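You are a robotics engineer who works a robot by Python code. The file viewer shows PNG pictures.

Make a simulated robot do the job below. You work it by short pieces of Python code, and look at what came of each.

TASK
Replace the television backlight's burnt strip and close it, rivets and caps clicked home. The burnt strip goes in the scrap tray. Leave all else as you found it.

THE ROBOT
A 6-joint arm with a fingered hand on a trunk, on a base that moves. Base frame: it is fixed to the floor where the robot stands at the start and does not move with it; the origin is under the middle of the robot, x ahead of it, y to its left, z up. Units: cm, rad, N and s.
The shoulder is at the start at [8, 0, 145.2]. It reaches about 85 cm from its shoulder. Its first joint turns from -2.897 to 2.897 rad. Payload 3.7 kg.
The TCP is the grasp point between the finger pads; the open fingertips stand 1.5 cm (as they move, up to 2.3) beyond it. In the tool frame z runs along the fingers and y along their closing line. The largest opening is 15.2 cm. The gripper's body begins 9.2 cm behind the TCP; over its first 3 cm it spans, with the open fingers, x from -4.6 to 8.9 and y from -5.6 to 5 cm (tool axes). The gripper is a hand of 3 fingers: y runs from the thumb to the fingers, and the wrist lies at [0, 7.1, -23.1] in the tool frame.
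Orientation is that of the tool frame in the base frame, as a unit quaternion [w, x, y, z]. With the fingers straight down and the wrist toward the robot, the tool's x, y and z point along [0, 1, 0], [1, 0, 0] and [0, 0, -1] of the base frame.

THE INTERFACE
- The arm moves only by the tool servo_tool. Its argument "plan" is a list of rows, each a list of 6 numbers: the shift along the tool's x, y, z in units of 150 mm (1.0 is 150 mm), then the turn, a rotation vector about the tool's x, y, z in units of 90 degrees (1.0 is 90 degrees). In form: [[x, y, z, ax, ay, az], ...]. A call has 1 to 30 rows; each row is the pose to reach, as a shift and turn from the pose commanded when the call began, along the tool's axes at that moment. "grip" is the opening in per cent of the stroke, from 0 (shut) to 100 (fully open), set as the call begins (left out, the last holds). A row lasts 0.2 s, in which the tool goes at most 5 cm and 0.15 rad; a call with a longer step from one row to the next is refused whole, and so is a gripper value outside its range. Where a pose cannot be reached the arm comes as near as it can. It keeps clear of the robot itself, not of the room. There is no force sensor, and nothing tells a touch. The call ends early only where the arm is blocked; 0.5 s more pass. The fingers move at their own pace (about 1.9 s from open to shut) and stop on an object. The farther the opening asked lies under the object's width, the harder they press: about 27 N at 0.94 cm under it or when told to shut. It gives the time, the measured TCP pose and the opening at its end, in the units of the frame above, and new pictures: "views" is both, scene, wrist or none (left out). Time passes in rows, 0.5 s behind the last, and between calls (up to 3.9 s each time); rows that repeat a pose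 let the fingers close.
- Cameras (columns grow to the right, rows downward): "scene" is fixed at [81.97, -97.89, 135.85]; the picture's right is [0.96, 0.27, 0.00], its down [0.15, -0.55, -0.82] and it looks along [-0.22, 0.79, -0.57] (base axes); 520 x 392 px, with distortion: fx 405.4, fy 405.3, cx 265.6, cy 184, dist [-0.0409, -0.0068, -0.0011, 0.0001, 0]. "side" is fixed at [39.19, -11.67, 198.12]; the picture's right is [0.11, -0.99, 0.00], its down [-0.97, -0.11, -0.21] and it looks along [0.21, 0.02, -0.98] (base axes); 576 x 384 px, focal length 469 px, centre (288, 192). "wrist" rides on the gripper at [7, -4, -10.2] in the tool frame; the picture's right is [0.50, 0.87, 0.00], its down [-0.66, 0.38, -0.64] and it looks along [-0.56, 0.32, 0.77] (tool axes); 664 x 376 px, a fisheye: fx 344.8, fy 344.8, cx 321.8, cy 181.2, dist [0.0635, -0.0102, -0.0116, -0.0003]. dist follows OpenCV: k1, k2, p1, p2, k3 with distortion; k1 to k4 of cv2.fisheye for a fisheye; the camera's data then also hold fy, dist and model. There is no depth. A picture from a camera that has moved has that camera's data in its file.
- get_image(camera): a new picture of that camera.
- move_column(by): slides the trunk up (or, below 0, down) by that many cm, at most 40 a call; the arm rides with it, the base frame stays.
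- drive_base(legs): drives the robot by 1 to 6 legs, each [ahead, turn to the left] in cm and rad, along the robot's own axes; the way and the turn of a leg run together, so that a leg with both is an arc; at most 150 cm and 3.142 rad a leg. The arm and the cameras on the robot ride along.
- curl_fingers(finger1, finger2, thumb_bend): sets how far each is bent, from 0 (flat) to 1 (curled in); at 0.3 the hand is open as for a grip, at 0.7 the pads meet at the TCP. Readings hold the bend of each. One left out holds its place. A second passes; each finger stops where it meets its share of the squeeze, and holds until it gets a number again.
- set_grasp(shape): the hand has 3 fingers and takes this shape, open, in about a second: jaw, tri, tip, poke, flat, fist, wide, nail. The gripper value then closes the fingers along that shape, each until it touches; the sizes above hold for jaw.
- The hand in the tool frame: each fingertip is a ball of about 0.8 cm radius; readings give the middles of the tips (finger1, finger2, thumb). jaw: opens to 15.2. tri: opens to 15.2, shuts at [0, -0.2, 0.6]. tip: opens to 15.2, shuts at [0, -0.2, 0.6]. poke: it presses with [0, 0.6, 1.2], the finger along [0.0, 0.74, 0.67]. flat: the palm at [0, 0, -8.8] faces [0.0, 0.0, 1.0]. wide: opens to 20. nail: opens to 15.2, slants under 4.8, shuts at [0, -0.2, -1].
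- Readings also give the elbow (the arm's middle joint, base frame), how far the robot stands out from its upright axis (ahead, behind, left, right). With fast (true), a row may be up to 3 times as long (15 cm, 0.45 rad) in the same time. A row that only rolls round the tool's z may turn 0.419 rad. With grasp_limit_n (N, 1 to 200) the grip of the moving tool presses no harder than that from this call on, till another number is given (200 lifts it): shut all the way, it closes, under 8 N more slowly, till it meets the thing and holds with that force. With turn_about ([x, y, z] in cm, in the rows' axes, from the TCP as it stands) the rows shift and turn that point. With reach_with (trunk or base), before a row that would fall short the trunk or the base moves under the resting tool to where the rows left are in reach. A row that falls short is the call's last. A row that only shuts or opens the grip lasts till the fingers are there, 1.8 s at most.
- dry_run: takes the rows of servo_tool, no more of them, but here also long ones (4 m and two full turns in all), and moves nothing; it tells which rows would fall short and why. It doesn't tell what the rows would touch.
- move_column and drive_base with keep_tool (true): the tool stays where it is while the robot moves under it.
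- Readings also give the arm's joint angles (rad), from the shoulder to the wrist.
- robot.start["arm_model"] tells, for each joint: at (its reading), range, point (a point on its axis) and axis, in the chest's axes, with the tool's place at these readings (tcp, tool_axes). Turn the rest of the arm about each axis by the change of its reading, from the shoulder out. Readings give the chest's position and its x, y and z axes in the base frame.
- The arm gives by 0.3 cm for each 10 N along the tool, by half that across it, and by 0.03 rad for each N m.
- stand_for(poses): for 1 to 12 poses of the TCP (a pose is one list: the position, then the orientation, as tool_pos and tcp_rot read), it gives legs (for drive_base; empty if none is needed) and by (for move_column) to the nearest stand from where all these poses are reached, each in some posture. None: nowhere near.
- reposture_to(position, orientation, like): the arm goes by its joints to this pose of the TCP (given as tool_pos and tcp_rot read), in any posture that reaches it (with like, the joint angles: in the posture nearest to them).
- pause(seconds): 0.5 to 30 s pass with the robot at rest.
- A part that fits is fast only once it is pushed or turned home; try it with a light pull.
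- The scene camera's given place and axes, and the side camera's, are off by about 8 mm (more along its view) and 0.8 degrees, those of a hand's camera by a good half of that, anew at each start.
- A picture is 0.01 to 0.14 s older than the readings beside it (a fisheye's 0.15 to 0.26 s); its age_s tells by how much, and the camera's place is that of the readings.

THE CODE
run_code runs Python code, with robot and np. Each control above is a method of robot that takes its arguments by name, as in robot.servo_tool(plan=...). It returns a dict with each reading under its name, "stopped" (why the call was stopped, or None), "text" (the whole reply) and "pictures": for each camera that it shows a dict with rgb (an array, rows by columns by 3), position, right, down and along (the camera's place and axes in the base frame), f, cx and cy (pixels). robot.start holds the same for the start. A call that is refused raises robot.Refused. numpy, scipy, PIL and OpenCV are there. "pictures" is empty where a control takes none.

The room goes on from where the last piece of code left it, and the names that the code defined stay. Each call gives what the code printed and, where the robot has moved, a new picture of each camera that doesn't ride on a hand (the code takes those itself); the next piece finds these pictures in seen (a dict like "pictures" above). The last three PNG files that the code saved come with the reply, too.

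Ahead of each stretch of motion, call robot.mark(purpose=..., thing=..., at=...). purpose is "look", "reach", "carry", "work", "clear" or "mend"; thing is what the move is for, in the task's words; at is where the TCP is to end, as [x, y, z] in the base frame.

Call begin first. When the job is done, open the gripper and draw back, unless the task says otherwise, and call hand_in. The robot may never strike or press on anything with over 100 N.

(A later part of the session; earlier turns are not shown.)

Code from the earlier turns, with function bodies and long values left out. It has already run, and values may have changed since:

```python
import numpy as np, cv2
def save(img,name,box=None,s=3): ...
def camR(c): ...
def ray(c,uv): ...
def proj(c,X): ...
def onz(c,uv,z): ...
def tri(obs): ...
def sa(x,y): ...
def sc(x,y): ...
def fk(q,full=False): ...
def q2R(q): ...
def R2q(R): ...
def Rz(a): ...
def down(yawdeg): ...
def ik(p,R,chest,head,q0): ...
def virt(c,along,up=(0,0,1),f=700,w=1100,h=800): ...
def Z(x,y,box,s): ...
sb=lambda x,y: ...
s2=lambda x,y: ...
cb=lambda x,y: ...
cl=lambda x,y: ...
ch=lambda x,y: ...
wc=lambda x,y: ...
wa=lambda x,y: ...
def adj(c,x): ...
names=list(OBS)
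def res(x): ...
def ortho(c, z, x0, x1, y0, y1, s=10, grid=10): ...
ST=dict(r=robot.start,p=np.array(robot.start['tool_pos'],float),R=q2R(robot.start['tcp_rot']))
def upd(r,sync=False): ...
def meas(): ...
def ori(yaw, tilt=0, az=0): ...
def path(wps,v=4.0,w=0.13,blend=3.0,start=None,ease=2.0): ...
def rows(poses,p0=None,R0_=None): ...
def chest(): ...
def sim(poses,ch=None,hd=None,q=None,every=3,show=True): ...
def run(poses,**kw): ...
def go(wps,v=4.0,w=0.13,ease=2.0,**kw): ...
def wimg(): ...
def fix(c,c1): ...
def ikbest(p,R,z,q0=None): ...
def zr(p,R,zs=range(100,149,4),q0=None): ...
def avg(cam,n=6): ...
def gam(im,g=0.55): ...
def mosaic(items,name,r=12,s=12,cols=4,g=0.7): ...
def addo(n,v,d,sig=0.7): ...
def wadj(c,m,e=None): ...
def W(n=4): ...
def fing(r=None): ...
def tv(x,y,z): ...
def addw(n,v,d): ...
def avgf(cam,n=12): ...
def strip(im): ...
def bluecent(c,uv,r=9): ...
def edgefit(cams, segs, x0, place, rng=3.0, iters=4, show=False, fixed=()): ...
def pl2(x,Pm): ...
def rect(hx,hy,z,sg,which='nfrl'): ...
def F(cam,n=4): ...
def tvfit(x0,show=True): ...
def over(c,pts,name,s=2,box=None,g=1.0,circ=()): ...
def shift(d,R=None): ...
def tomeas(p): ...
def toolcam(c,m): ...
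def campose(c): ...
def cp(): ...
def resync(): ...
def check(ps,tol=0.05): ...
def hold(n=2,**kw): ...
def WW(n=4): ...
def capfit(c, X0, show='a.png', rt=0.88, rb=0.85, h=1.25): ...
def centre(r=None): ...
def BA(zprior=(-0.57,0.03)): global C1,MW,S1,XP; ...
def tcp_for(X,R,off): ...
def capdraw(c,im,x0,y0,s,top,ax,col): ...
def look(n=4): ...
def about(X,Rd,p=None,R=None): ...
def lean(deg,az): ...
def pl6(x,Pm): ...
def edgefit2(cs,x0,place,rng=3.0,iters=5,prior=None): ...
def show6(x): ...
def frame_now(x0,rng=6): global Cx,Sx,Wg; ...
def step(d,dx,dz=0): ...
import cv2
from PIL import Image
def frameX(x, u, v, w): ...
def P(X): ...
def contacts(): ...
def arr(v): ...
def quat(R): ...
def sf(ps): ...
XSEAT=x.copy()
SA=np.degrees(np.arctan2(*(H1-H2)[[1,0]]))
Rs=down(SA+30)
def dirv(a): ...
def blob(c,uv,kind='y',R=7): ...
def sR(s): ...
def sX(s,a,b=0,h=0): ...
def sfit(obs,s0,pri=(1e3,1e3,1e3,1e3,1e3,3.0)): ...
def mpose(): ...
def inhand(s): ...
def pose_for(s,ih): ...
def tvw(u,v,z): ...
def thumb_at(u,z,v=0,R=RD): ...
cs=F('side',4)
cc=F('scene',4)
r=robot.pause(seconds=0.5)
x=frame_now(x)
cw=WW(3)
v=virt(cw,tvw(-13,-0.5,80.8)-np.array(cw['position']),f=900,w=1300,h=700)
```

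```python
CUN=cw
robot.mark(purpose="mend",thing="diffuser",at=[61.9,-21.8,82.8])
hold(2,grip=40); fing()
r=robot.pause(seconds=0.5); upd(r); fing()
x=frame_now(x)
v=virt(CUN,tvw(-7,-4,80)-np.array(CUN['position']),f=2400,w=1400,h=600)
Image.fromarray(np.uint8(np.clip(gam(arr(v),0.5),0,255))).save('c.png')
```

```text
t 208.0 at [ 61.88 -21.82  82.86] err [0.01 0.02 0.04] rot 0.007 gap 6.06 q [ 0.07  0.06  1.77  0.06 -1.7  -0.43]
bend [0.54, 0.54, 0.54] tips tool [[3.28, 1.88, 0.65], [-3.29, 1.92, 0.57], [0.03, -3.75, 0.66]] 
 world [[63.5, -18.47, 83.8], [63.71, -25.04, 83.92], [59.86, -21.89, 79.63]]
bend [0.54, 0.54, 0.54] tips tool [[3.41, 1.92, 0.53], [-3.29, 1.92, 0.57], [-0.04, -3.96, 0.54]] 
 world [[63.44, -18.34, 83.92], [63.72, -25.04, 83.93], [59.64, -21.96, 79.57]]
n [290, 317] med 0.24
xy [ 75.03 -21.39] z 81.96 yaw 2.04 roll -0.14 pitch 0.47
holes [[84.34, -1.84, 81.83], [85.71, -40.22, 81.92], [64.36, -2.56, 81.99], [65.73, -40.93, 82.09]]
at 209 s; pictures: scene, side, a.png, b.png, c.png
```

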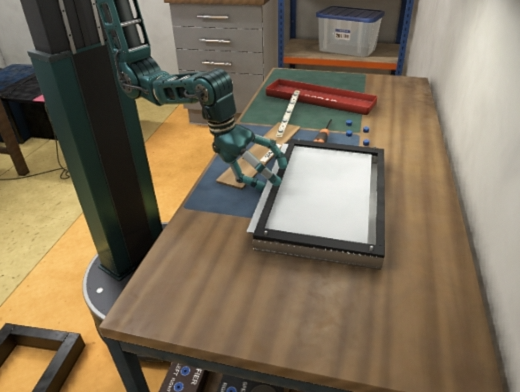

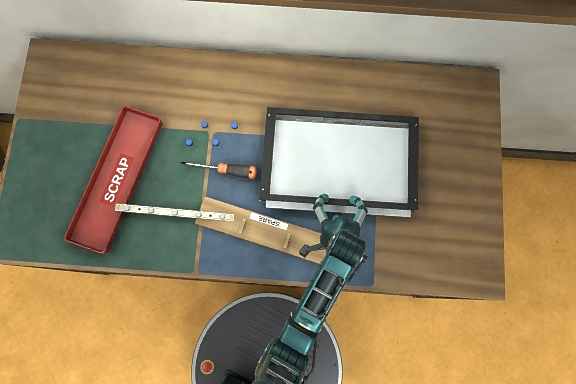

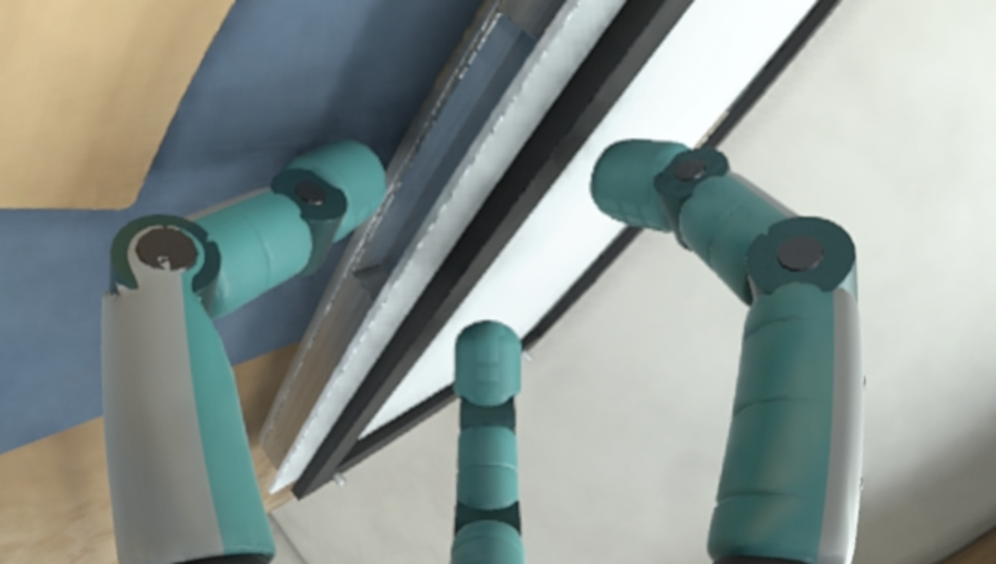

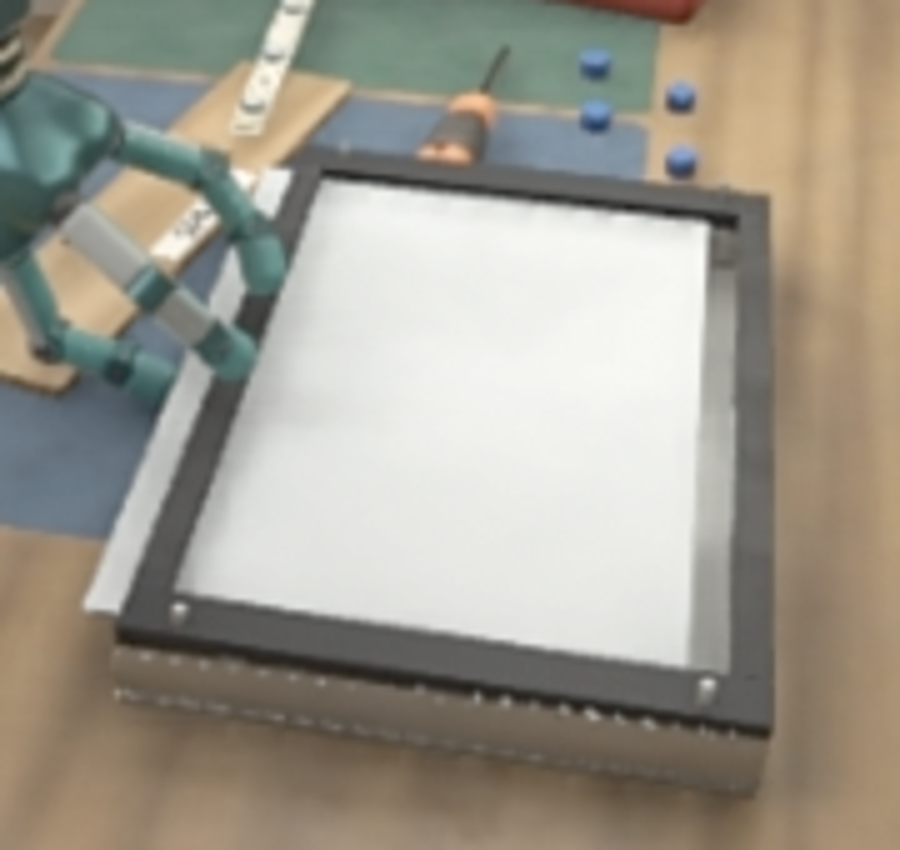

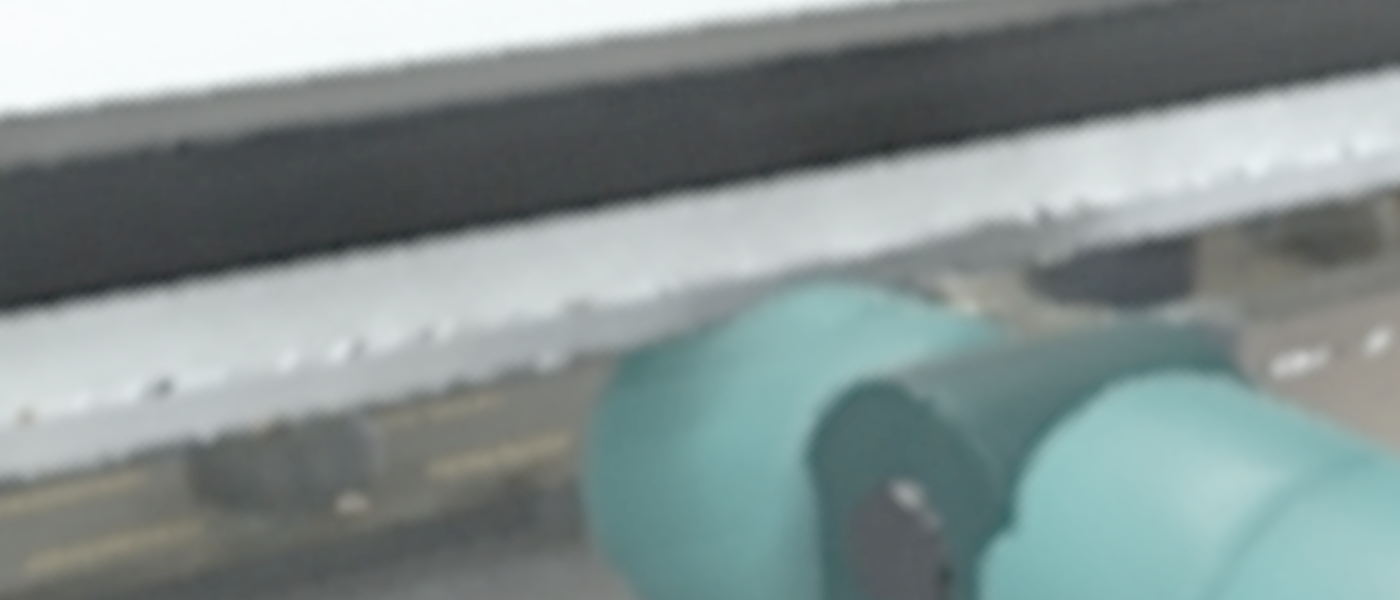

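```python
def tvl(X):
    d=np.array(X)-[75.02,-21.39,0]; return np.array([d@dirv(1.97),d@dirv(91.97),d[2]])
cs=F('side',6); cc=F('scene',6)
def tvortho(c,z,u0,u1,v0,v1,s=20):
    us=np.arange(u1,u0,-1/s); vs=np.arange(v1,v0,-1/s)
    V,U=np.meshgrid(vs,us); X=np.array([75.02,-21.39,z])+U[...,None]*dirv(1.97)+V[...,None]*dirv(91.97)
    uv=np.array(proj(c,X.reshape(-1,3))).reshape(U.shape+(2,)).astype(np.float32)
    im=cv2.remap(np.float32(c['rgb']),uv[...,0],uv[...,1],cv2.INTER_CUBIC)
    return im,us,vs
def showtv(c,z,u0,u1,v0,v1,name,s=20,g=0.8,st=2):
    im,us,vs=tvortho(c,z,u0,u1,v0,v1,s); im=np.uint8(np.clip(gam(np.clip(im,0,255),g),0,255)).copy()
    for u in np.arange(np.ceil(u0/st)*st,u1,st):
        y=int((u1-u)*s); cv2.line(im,(0,y),(12,y),(255,0,0),1); cv2.putText(im,'%g'%u,(14,y+4),0,0.4,(255,0,255),1)
        for v in np.arange(np.ceil(v0/st)*st,v1,st): cv2.circle(im,(int((v1-v)*s),y),1,(255,0,0),-1)
    for v in np.arange(np.ceil(v0/st)*st,v1,st):
        cv2.putText(im,'%g'%v,(int((v1-v)*s)-6,12),0,0.4,(255,0,255),1)
    Image.fromarray(im).save(name); return im
showtv(cs,81.5,-18,14,-22,22,'a.png',s=28)
showtv(cc,81.5,-18,14,-22,22,'b.png',s=28)
```

```text
at 209 s; pictures: a.png, b.png
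```

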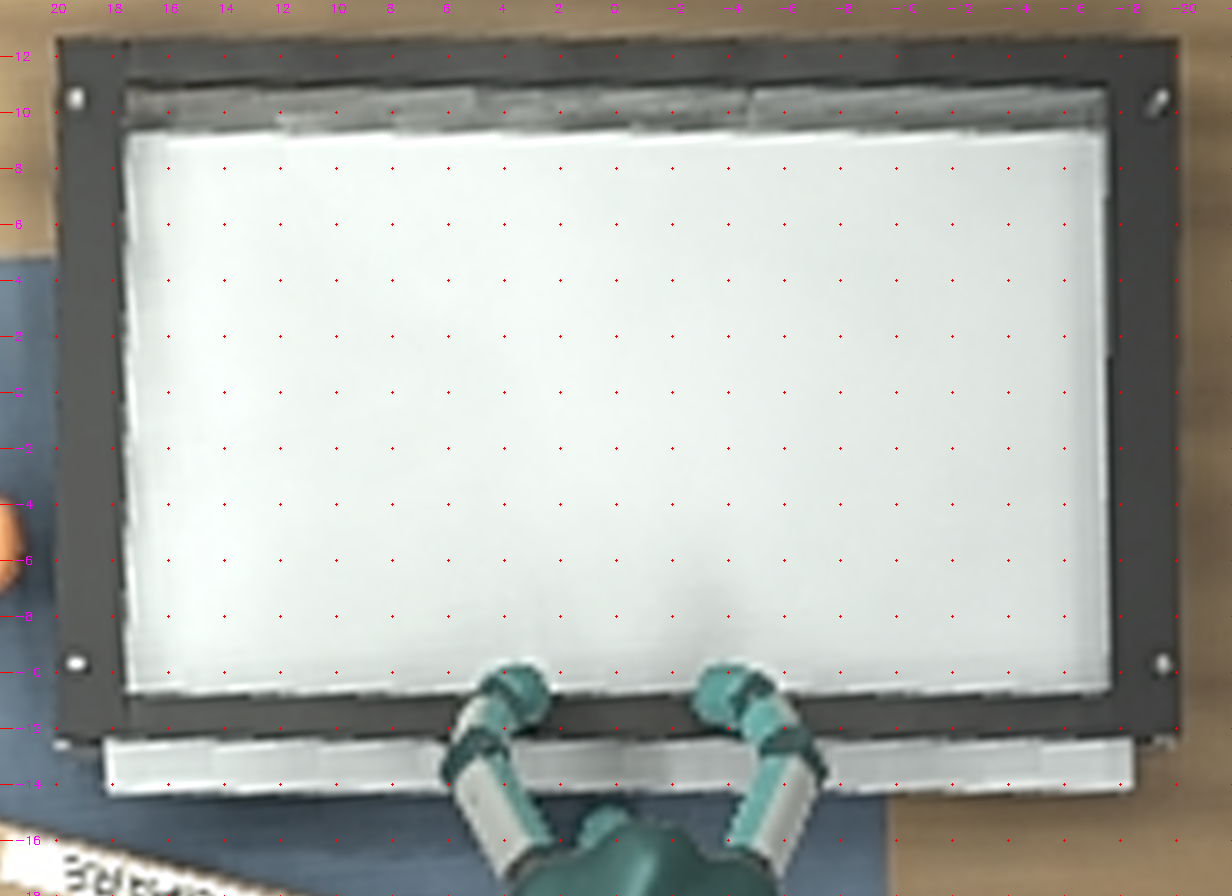

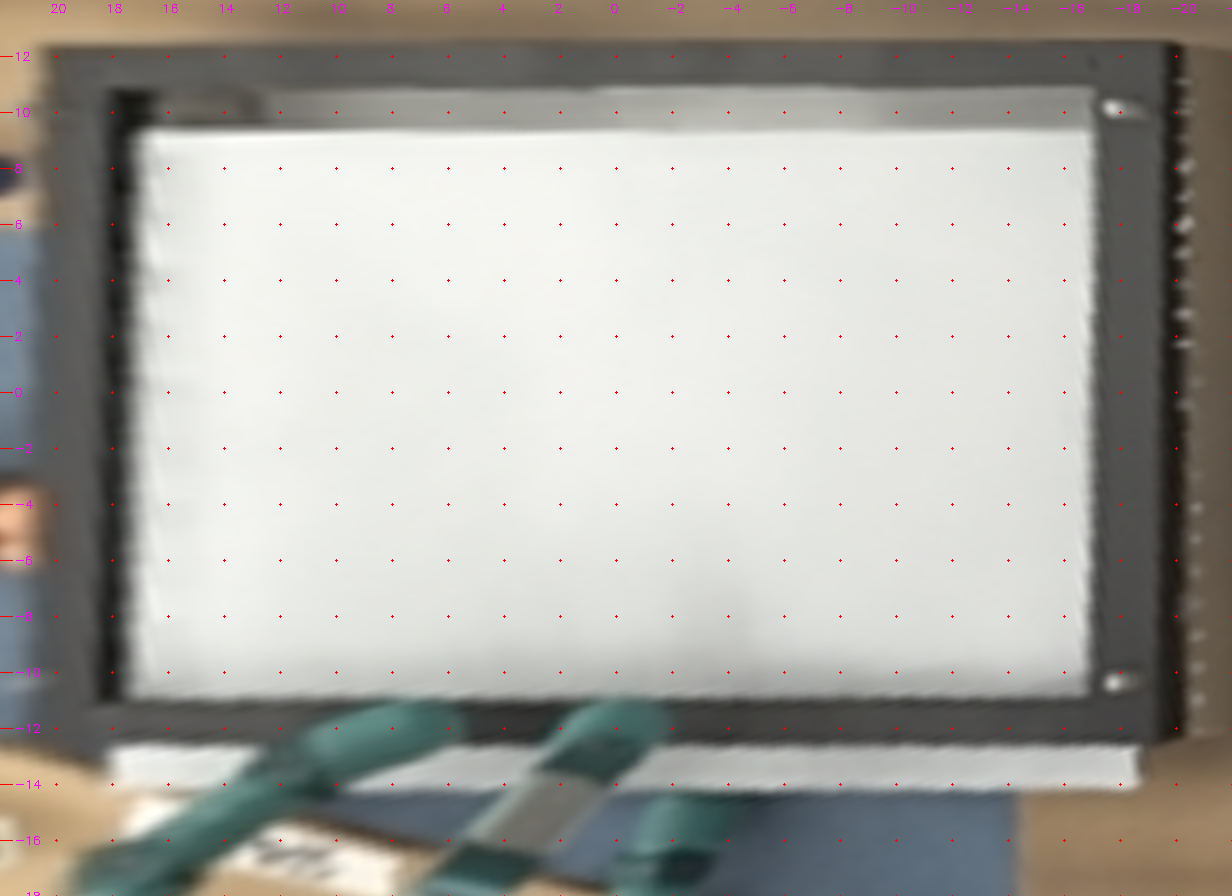

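```python
robot.mark(purpose="work",thing="diffuser",at=[59.4,-21.9,83.5])
THB=np.array([0,-2.72,0.6])
go([thumb_at(-13.9,79.9),thumb_at(-13.4,80.2),thumb_at(-13.4,81.15)],v=0.8,grip=25); fing()
go([thumb_at(-17.2,81.15)],v=1.0); fing()
x=frame_now(x)
cs=F('side',4); showtv(cs,81.5,-22,14,-22,22,'c.png',s=24)
```

```text
t 210.5 at [ 63.02 -21.8   83.51] err [ 0.02  0.   -0.06] rot 0.006 gap 3.65 q [ 0.06  0.09  1.76  0.06 -1.72 -0.42]
bend [0.61, 0.63, 0.6] tips tool [[2.16, 1.38, 0.63], [-1.88, 1.1, 0.52], [0.03, -2.88, 0.73]] 
 world [[64.33, -19.59, 84.11], [64.21, -23.64, 83.99], [61.64, -21.83, 80.88]]
t 212.1 at [ 59.23 -21.91  83.78] err [0.03 0.02 0.21] rot 0.007 gap 3.72 q [ 0.11 -0.01  1.88  0.06 -1.75 -0.47]
bend [0.6, 0.6, 0.6] tips tool [[2.45, 1.35, 0.6], [-2.47, 1.38, 0.56], [-0.02, -2.72, 0.62]] 
 world [[60.48, -19.41, 84.37], [60.66, -24.32, 84.45], [57.88, -22.0, 81.34]]
n [295, 331] med 0.14
xy [ 75.06 -21.43] z 81.96 yaw 1.91 roll -0.17 pitch 0.56
holes [[84.41, -1.9, 81.8], [85.69, -40.28, 81.92], [64.42, -2.57, 82.0], [65.7, -40.95, 82.11]]
at 213 s; pictures: scene, side, a.png, b.png, c.png
```

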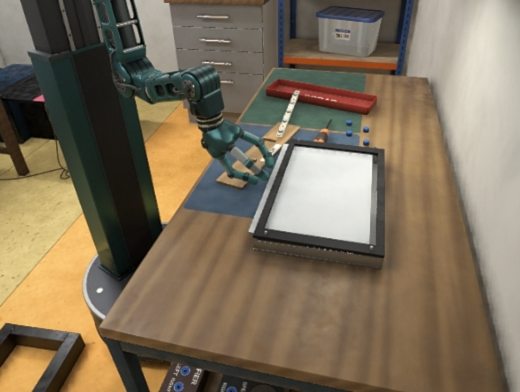

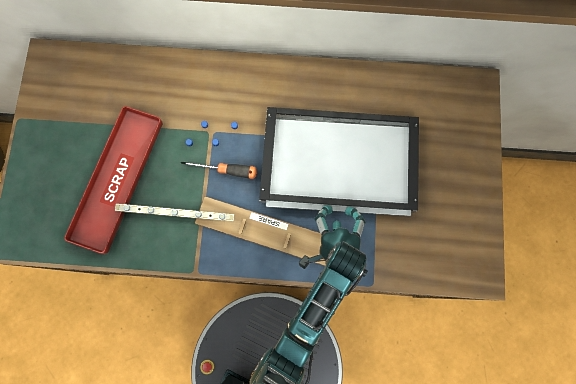

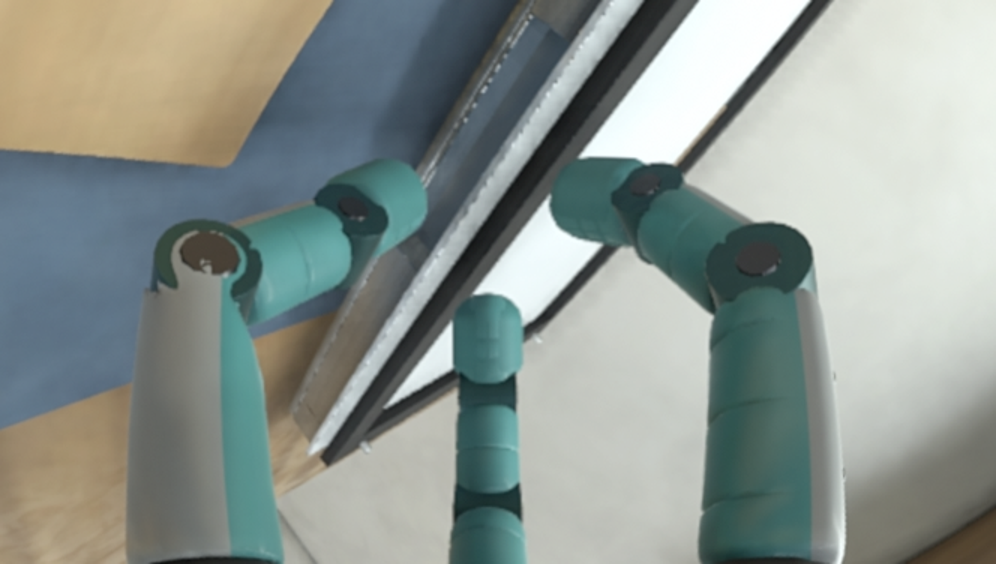

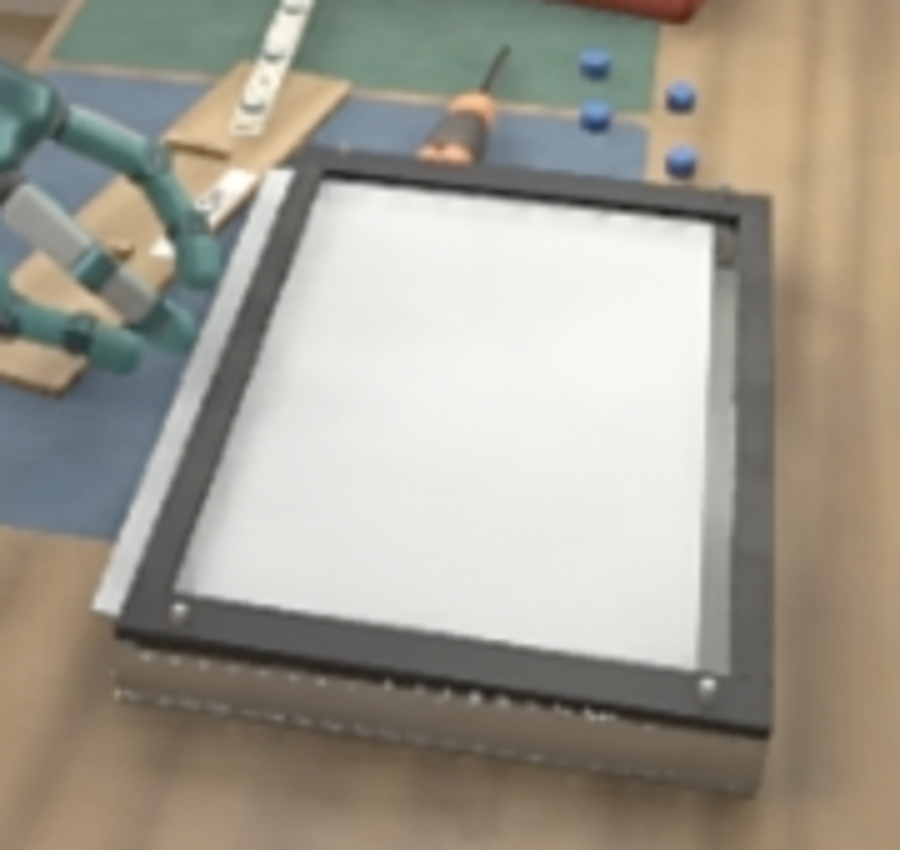

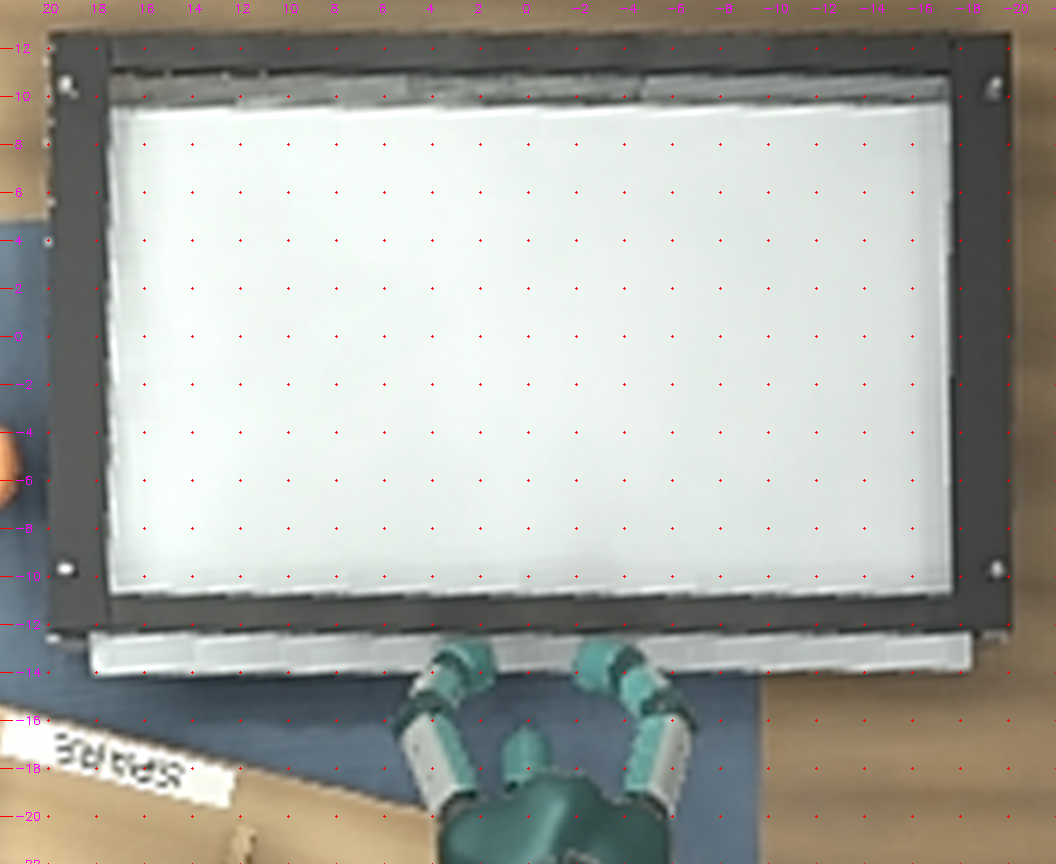

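```python
robot.mark(purpose="mend",thing="diffuser",at=[63.5,-21.8,84.0])
RD=lean(58,2)@down(2)
def thumb_at(u,z,v=0,R=None):
    R=RD if R is None else R
    return (tvw(u,v,z)-R@THB,R)
w=[thumb_at(-15.8,80.2),thumb_at(-12.7,80.2)]
go(w,v=1.2,w=0.07); fing()
go([thumb_at(-12.7,81.55)],v=0.6); fing()
x=frame_now(x)
```

```text
STOPPED time_s: 215.3
tool_pos: [58.24, -22.62, 83.99]
tcp_rot: [0.449, 0.534, 0.551, 0.457]
finger_gap: 3.76
shape: jaw
bend: [0.61, 0.61, 0.59]
fingertips: [[2.15, 1.26, 0.57], [-2.26, 1.31, 0.63], [0.04, -3.12, 0.72]]
joint angles: [0.354, -0.251, 0.0, 1.772, 0.515, -1.018, -0.885]
elbow: [16.44, -6.35, 100.14]
joints allow a turn about the tool's z of: [3.665, -0.873]
trunk travel left (down, up): [-70.2, 13.8]
robot x, y, heading: [12.95, -7.18, -0.339]
stands out: [50.6, 26.8, 30.4, 30.4]
chest position: [13.41, -7.22, 133.95]
chest axes: [[0.9431, -0.3326, -0.004], [0.3326, 0.9431, 0.0004], [0.0036, -0.0017, 1.0]]
stopped in row 12: the arm was blocked; the commanded pose is now the measured one
bend [0.61, 0.61, 0.59] tips tool [[2.15, 1.26, 0.57], [-2.26, 1.31, 0.63], [0.04, -3.12, 0.72]] 
 world [[58.97, -20.44, 85.11], [59.15, -24.85, 85.18], [58.39, -22.6, 80.79]]
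STOPPED time_s: 216.7
tool_pos: [59.2, -22.25, 84.63]
tcp_rot: [0.503, 0.473, 0.504, 0.518]
finger_gap: 2.86
shape: jaw
bend: [0.62, 0.62, 0.63]
fingertips: [[1.98, 1.23, 0.67], [-2.04, 1.26, 0.65], [0.0, -2.19, 0.64]]
joint angles: [0.38, -0.227, 0.0, 1.566, 0.867, -0.789, -1.23]
elbow: [16.91, -6.7, 100.17]
joints allow a turn about the tool's z of: [2.269, -0.698]
trunk travel left (down, up): [-70.1, 13.9]
robot x, y, heading: [12.68, -7.19, -0.344]
stands out: [51.2, 26.8, 30.4, 30.4]
chest position: [12.68, -6.91, 133.92]
chest axes: [[0.9432, -0.3322, 0.0006], [0.3322, 0.9432, -0.0002], [-0.0005, 0.0004, 1.0]]
stopped in row 5: the arm was blocked; the commanded pose is now the measured one
bend [0.62, 0.62, 0.63] tips tool [[1.98, 1.23, 0.67], [-2.04, 1.26, 0.65], [0.0, -2.19, 0.64]] 
 world [[59.72, -20.22, 85.85], [59.89, -24.24, 85.95], [59.94, -22.25, 82.47]]
n [295, 332] med 0.14
xy [ 75.06 -21.43] z 81.96 yaw 1.91 roll -0.16 pitch 0.54
holes [[84.41, -1.9, 81.81], [85.69, -40.28, 81.92], [64.42, -2.57, 82.0], [65.7, -40.95, 82.11]]
at 217 s; pictures: scene, side, a.png, b.png
```

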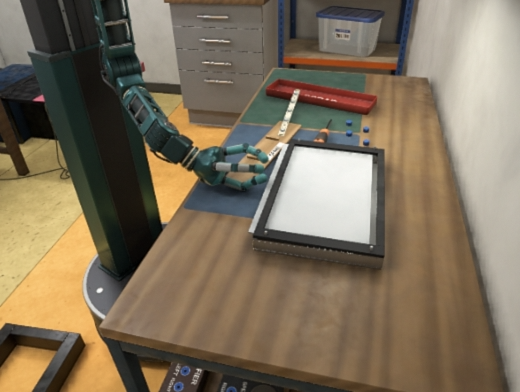

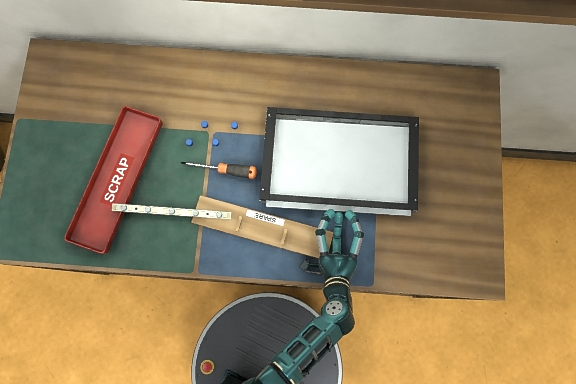

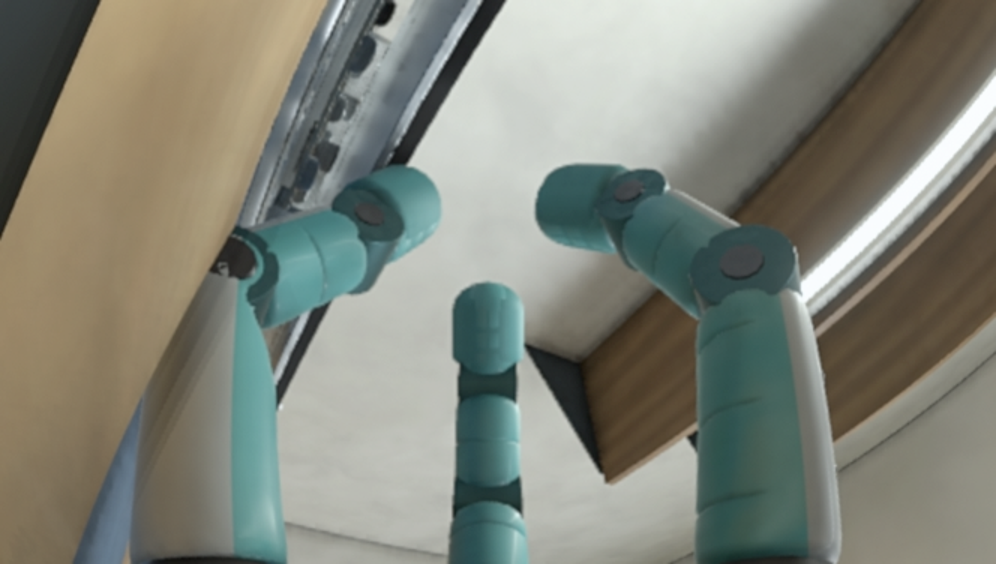

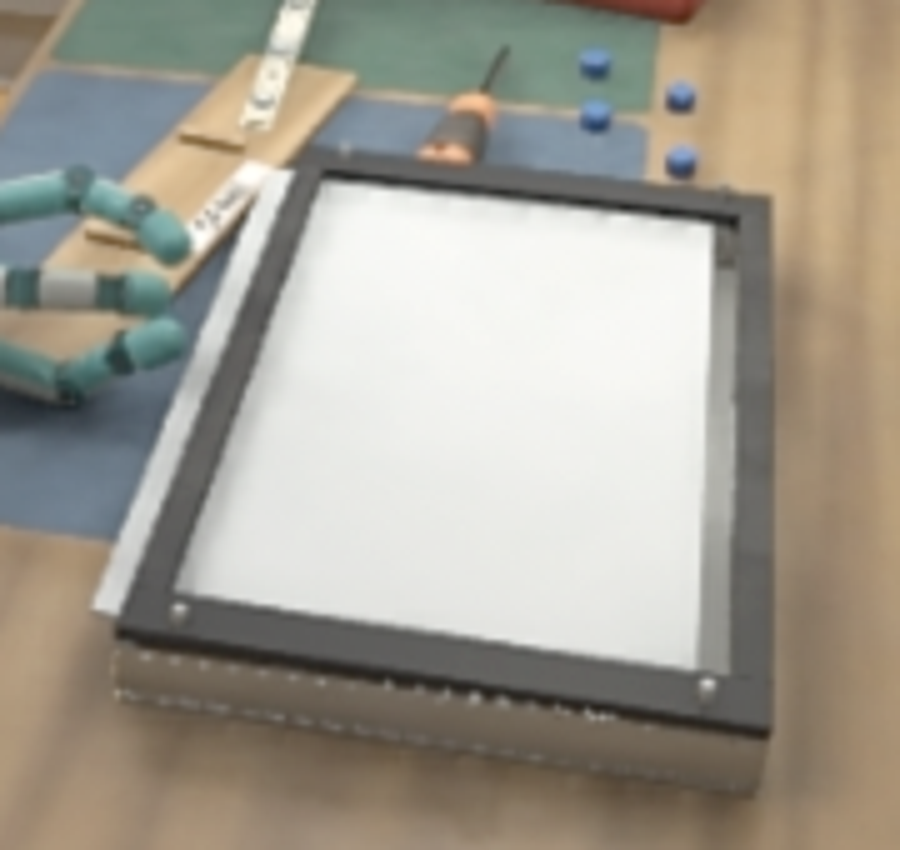

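```python
import types
used={}
for n,f in list(globals().items()):
    if isinstance(f,types.FunctionType):
        def names(co):
            s=set(co.co_names)
            for k in co.co_consts:
                if isinstance(k,types.CodeType): s|=names(k)
            return s
        for g_ in names(f.__code__):
            if g_ in globals() and not callable(globals()[g_]) and not isinstance(globals()[g_],types.ModuleType): used.setdefault(g_,[]).append(n)
print(used)
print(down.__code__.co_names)
cw=WW(6); CLOW=cw; print(cw['position'])
cs=F('side',4); save(gam(cs['rgb'],0.8),'a.png',box=(60,90,440,320),s=3)
v=virt(cw,tvw(-6,-3,79.9)-np.array(cw['position']),f=2000,w=1500,h=500)
Image.fromarray(np.uint8(np.clip(gam(arr(v),0.6),0,255))).save('b.png')
cc=F('scene',4); save(gam(cc['rgb'],0.7),'c.png',s=7,box=(160,100,310,230))
```

```text
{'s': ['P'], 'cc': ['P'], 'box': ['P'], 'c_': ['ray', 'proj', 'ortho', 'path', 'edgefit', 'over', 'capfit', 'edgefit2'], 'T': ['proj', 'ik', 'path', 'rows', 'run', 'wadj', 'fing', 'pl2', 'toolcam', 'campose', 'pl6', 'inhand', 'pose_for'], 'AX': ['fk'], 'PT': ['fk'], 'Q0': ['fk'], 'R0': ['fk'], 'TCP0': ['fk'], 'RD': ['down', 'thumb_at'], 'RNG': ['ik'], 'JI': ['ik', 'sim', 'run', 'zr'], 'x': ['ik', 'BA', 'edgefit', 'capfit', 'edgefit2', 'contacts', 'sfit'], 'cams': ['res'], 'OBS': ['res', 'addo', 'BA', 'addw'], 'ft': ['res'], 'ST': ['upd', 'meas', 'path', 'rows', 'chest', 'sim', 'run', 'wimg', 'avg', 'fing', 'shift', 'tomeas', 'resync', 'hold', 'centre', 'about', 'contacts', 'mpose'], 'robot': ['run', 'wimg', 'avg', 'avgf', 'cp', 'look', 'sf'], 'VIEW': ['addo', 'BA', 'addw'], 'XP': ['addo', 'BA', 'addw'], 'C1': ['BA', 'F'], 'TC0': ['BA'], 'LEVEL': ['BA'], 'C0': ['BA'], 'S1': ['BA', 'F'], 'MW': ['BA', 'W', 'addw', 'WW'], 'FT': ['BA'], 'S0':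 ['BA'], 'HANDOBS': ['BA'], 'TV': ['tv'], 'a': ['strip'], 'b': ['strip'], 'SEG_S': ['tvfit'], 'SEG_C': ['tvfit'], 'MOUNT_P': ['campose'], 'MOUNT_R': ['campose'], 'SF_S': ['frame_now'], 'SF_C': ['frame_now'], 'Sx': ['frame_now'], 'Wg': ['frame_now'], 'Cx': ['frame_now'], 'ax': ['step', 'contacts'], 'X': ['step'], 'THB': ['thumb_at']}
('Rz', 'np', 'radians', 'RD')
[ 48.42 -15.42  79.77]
at 217 s; pictures: a.png, b.png, c.png
```

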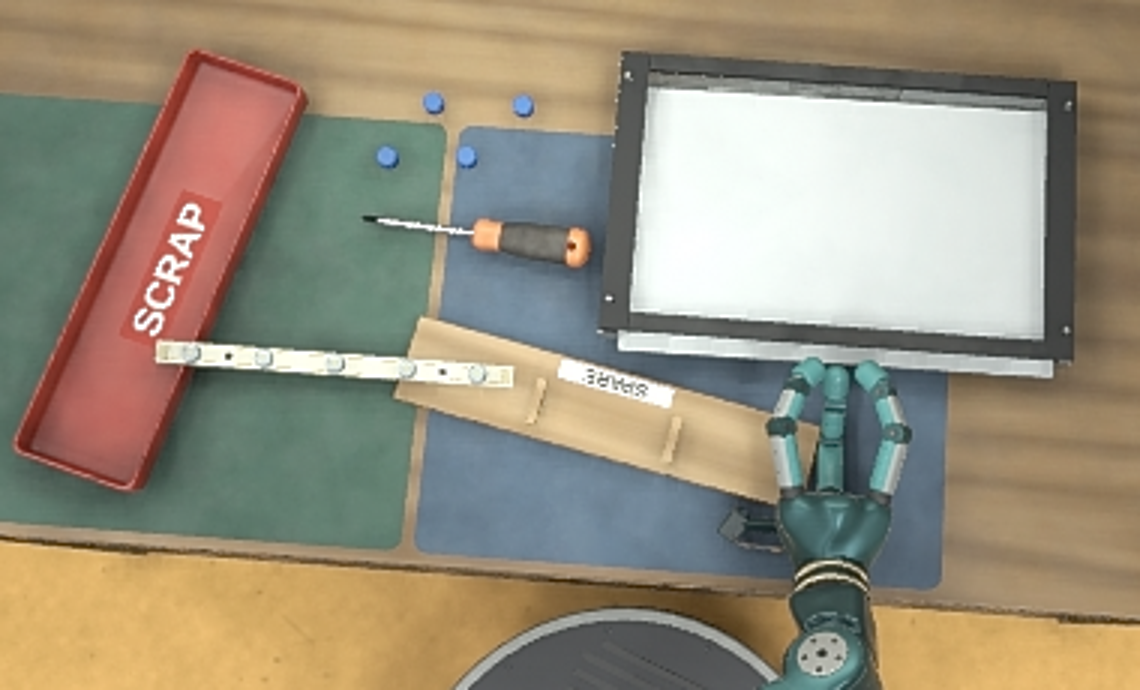

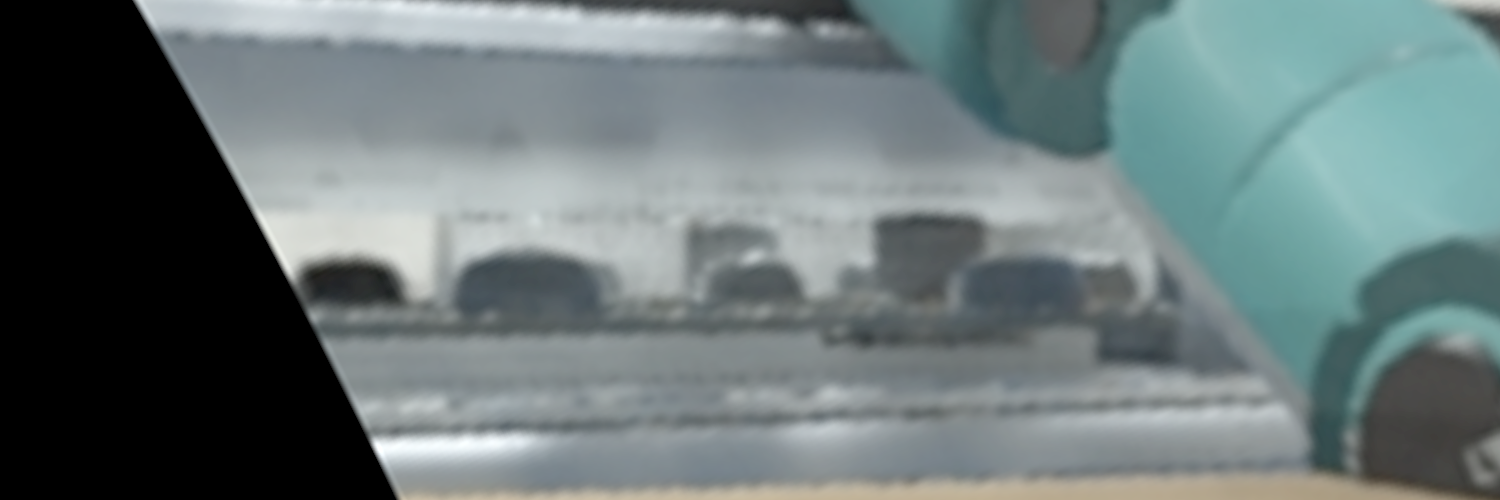

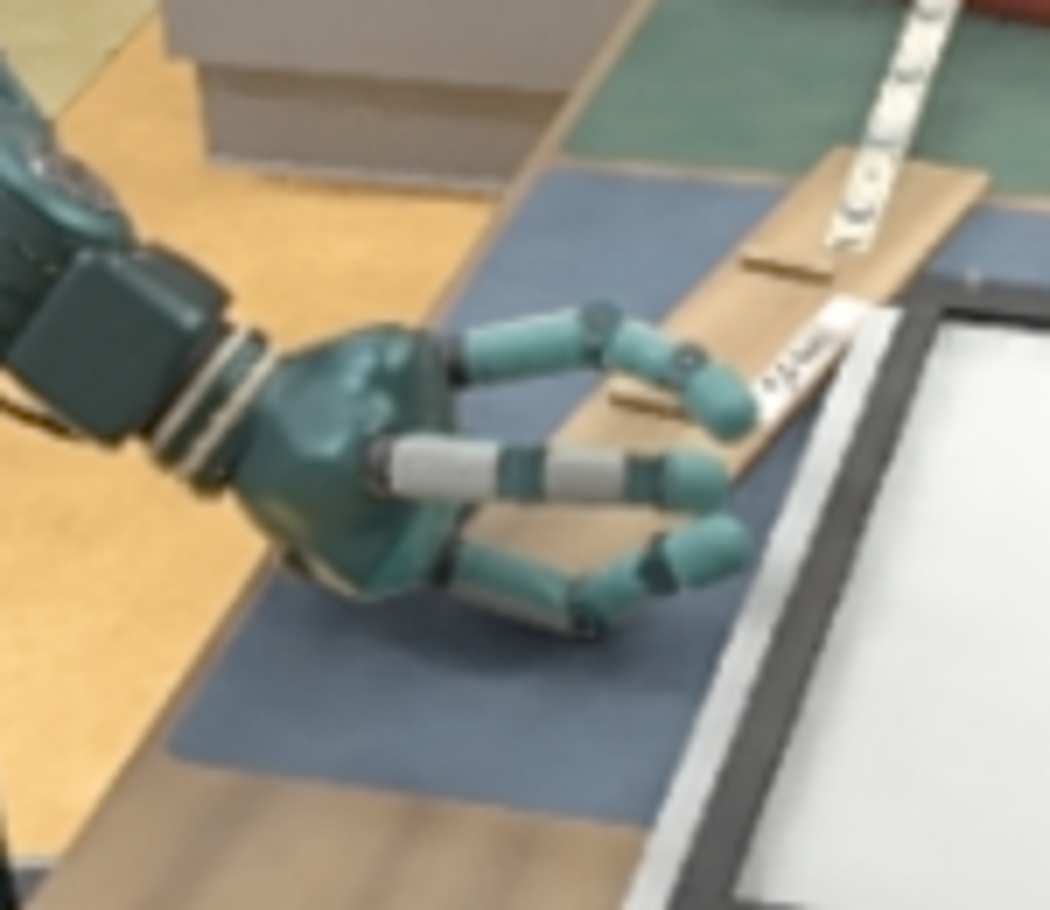

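```python
RD=np.array([[0.,1,0],[1,0,0],[0,0,-1]])
print(np.round(down(122),2), np.round(down(SA+30)-Rs,6).max())
RDF=lean(58,2)@down(2); print(RDF[:,2])
def thumb_at(u,z,v=0,R=None):
    R=RDF if R is None else R
    return (tvw(u,v,z)-R@THB,R)
KP=[((7,-4,-10.2),2.2)]+[((4.6*np.cos(t),4.6*np.sin(t),-10.5),1.2) for t in np.arange(0,6.28,0.5)]+[((6.1*np.cos(t),6.1*np.sin(t),-4.2),1.05) for t in np.radians([30,150,270])]
def lowest(p,R): return min((p+R@np.array(k))[2]-r_ for k,r_ in KP)
def sgo(w,zmin=78.2,**kw):
    ps=path(w,v=kw.get('v',4),w=kw.get('w',0.13)) if False else None
def sgo(wps,zmin=78.2,v=3.0,w=0.12,**kw):
    ps=path(wps,v=v,w=w)
    lo=[lowest(p,R) for p,R in ps]
    print('rows',len(ps),'lowest',np.round(min(lo),2),'end z-axis',np.round(ps[-1][1][:,2],2))
    assert min(lo[1:] or lo)>=zmin,'too low'
    go(wps,v=v,w=w,**kw)
    assert ST['r']['stopped'] is None,'stopped'
print(ST['p'],ST['R'][:,2],lowest(ST['p'],ST['R']))
wp=[(ST['p']+[-0.4,0,1.2],ST['R']),thumb_at(-16.3,82.6),thumb_at(-15.9,80.4)]
for p,R in path(wp,v=1.2,w=0.08): print(np.round(p,1),round(np.degrees(np.arccos(-R[2,2]))),round(lowest(p,R),2),np.round(tvl(p+R@THB),1))
```

```text
[[-0.85 -0.53  0.  ]
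 [-0.53  0.85  0.  ]
 [ 0.    0.   -1.  ]] 0.0
[ 0.85  0.03 -0.53]
[ 59.2  -22.25  84.63] [1.   0.05 0.04] 77.30345322387241
[ 59.1 -22.2  84.9] 93 77.56 [-15.2  -0.4  82.2]
[ 58.9 -22.2  85.4] 92 78.18 [-15.4  -0.3  82.7]
[ 58.9 -22.2  85.8] 89 78.7 [-15.6  -0.3  83. ]
[ 59.  -22.2  85.7] 84 78.98 [-15.7  -0.3  82.9]
[ 59.1 -22.1  85.6] 80 79.28 [-15.8  -0.2  82.8]
[ 59.2 -22.1  85.5] 76 79.62 [-15.9  -0.2  82.7]
[ 59.3 -22.   85.5] 71 79.99 [-16.   -0.1  82.7]
[ 59.4 -22.   85.4] 67 80.38 [-16.1  -0.1  82.6]
[ 59.6 -22.   85.3] 62 80.79 [-16.2  -0.   82.6]
[ 59.7 -21.9  85. ] 59 80.82 [-16.2  -0.   82.3]
[ 59.9 -21.9  84.1] 58 80.1 [-16.1  -0.   81.5]
[ 60.  -21.9  83.3] 58 79.29 [-15.9  -0.   80.7]
[ 60.1 -21.9  83. ] 58 79.03 [-15.9  -0.   80.4]
at 217 s; pictures: none, as the robot has not moved
```

```python
robot.mark(purpose="mend",thing="diffuser",at=[60.1,-21.9,83.0])
sgo(wp,v=1.2,w=0.08,zmin=78.1)
cw=look(); fing(); print(ST['r']['chest axes'][2])
v=virt(cw,tvw(-13,-0.5,80.8)-np.array(cw['position']),f=900,w=1300,h=700)
Image.fromarray(np.uint8(np.clip(gam(arr(v),0.55),0,255))).save('a.png')
cc=F('scene',4); save(gam(cc['rgb'],0.7),'c.png',s=7,box=(160,100,310,230))
```

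```text
rows 13 lowest 77.56 end z-axis [ 0.85  0.03 -0.53]
t 220.3 at [ 59.91 -21.73  82.86] err [-0.15  0.17 -0.16] rot 0.012 gap 2.86 q [ 0.15 -0.09  1.84  0.15 -1.46 -0.52]
bend [0.62, 0.62, 0.63] tips tool [[1.98, 1.23, 0.67], [-2.0, 1.1, 0.58], [0.06, -2.28, 0.57]] 
 world [[61.03, -19.71, 83.54], [61.03, -23.7, 83.5], [59.18, -21.72, 80.61]]
[0.0, 0.0, 1.0]
at 221 s; pictures: scene, side, a.png, c.png
```

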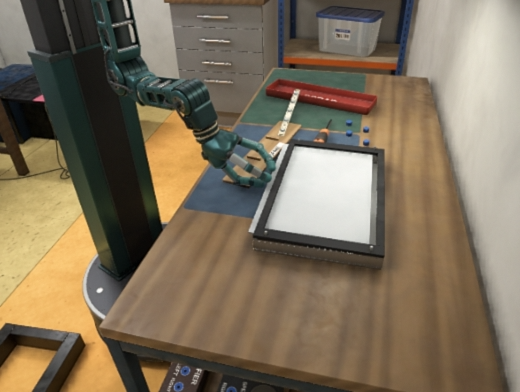

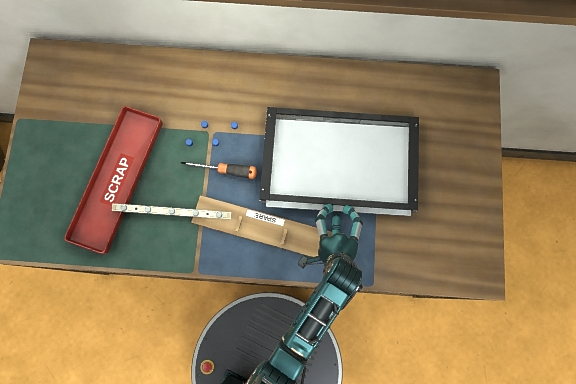

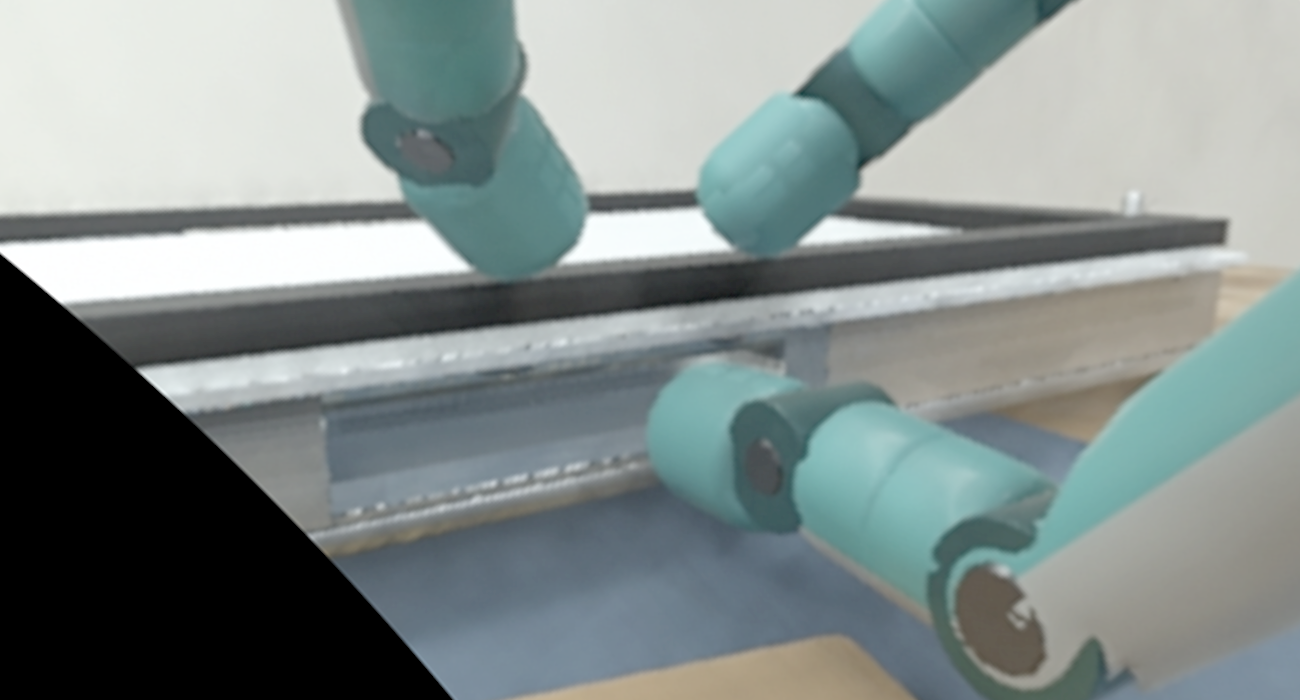

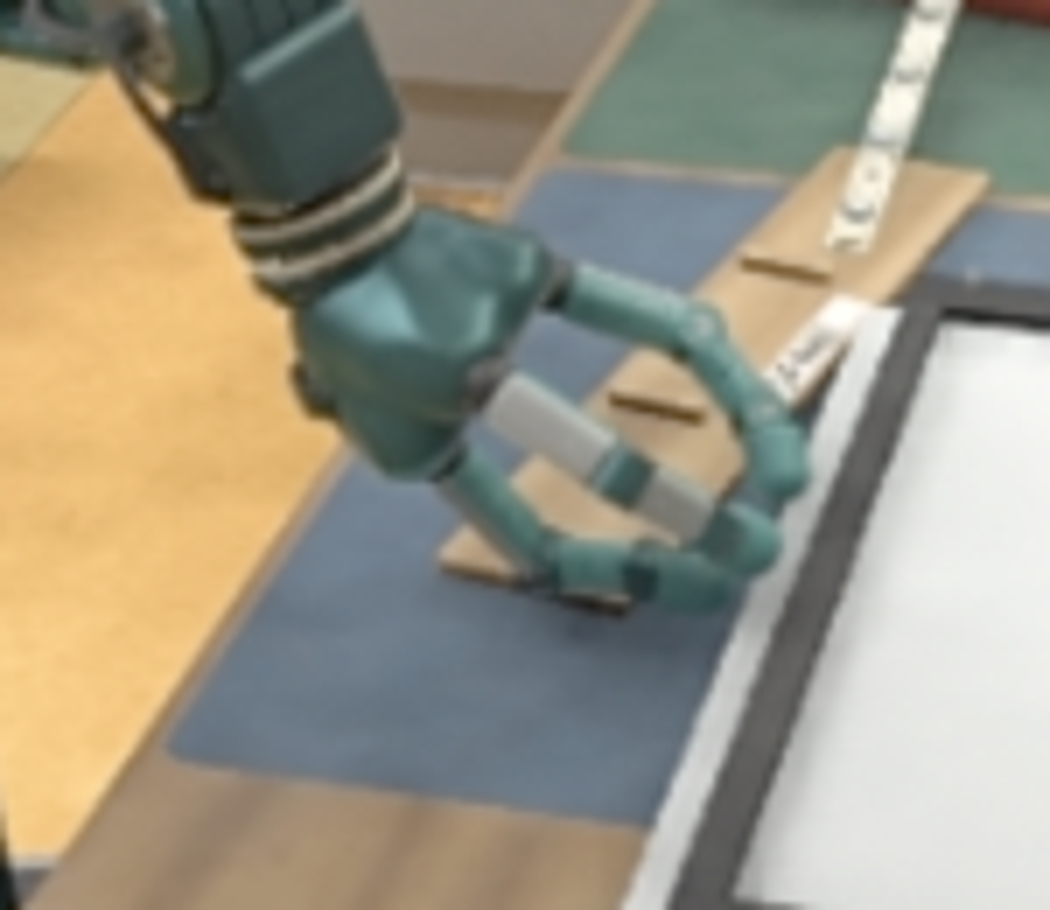

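```python
robot.mark(purpose="work",thing="diffuser",at=[63.3,-21.8,84.3])
THB=np.array([0,-2.9,0.6])
sgo([thumb_at(-15.2,80.35),thumb_at(-12.65,80.35)],v=1.0,grip=27.5); fing()
sgo([thumb_at(-12.65,81.55)],v=0.6); fing()
x=frame_now(x)
```

```text
rows 6 lowest 79.05 end z-axis [ 0.85  0.03 -0.53]
t 222.3 at [ 63.36 -21.5   82.8 ] err [-0.04  0.29 -0.33] rot 0.012 gap 4.0 q [ 0.09 -0.01  1.75  0.14 -1.45 -0.46]
bend [0.59, 0.59, 0.59] tips tool [[2.5, 1.36, 0.61], [-2.59, 1.4, 0.57], [0.08, -2.88, 0.6]] 
 world [[64.5, -18.95, 83.63], [64.66, -24.04, 83.71], [62.37, -21.47, 80.03]]
rows 4 lowest 79.28 end z-axis [ 0.85  0.03 -0.53]
t 223.4 at [ 63.49 -21.61  84.1 ] err [ 0.09  0.18 -0.23] rot 0.014 gap 4.14 q [ 0.09 -0.    1.79  0.14 -1.49 -0.46]
bend [0.59, 0.59, 0.59] tips tool [[2.5, 1.36, 0.61], [-2.59, 1.4, 0.57], [0.02, -2.97, 0.56]] 
 world [[64.63, -19.06, 84.93], [64.8, -24.15, 85.01], [62.43, -21.64, 81.27]]
n [291, 311] med 0.15
xy [ 75.1  -21.44] z 82.40 yaw 1.98 roll -0.13 pitch 2.64
holes [[84.42, -1.91, 81.9], [85.75, -40.28, 81.99], [64.46, -2.6, 82.82], [65.78, -40.97, 82.91]]
at 224 s; pictures: scene, side, a.png, b.png
```

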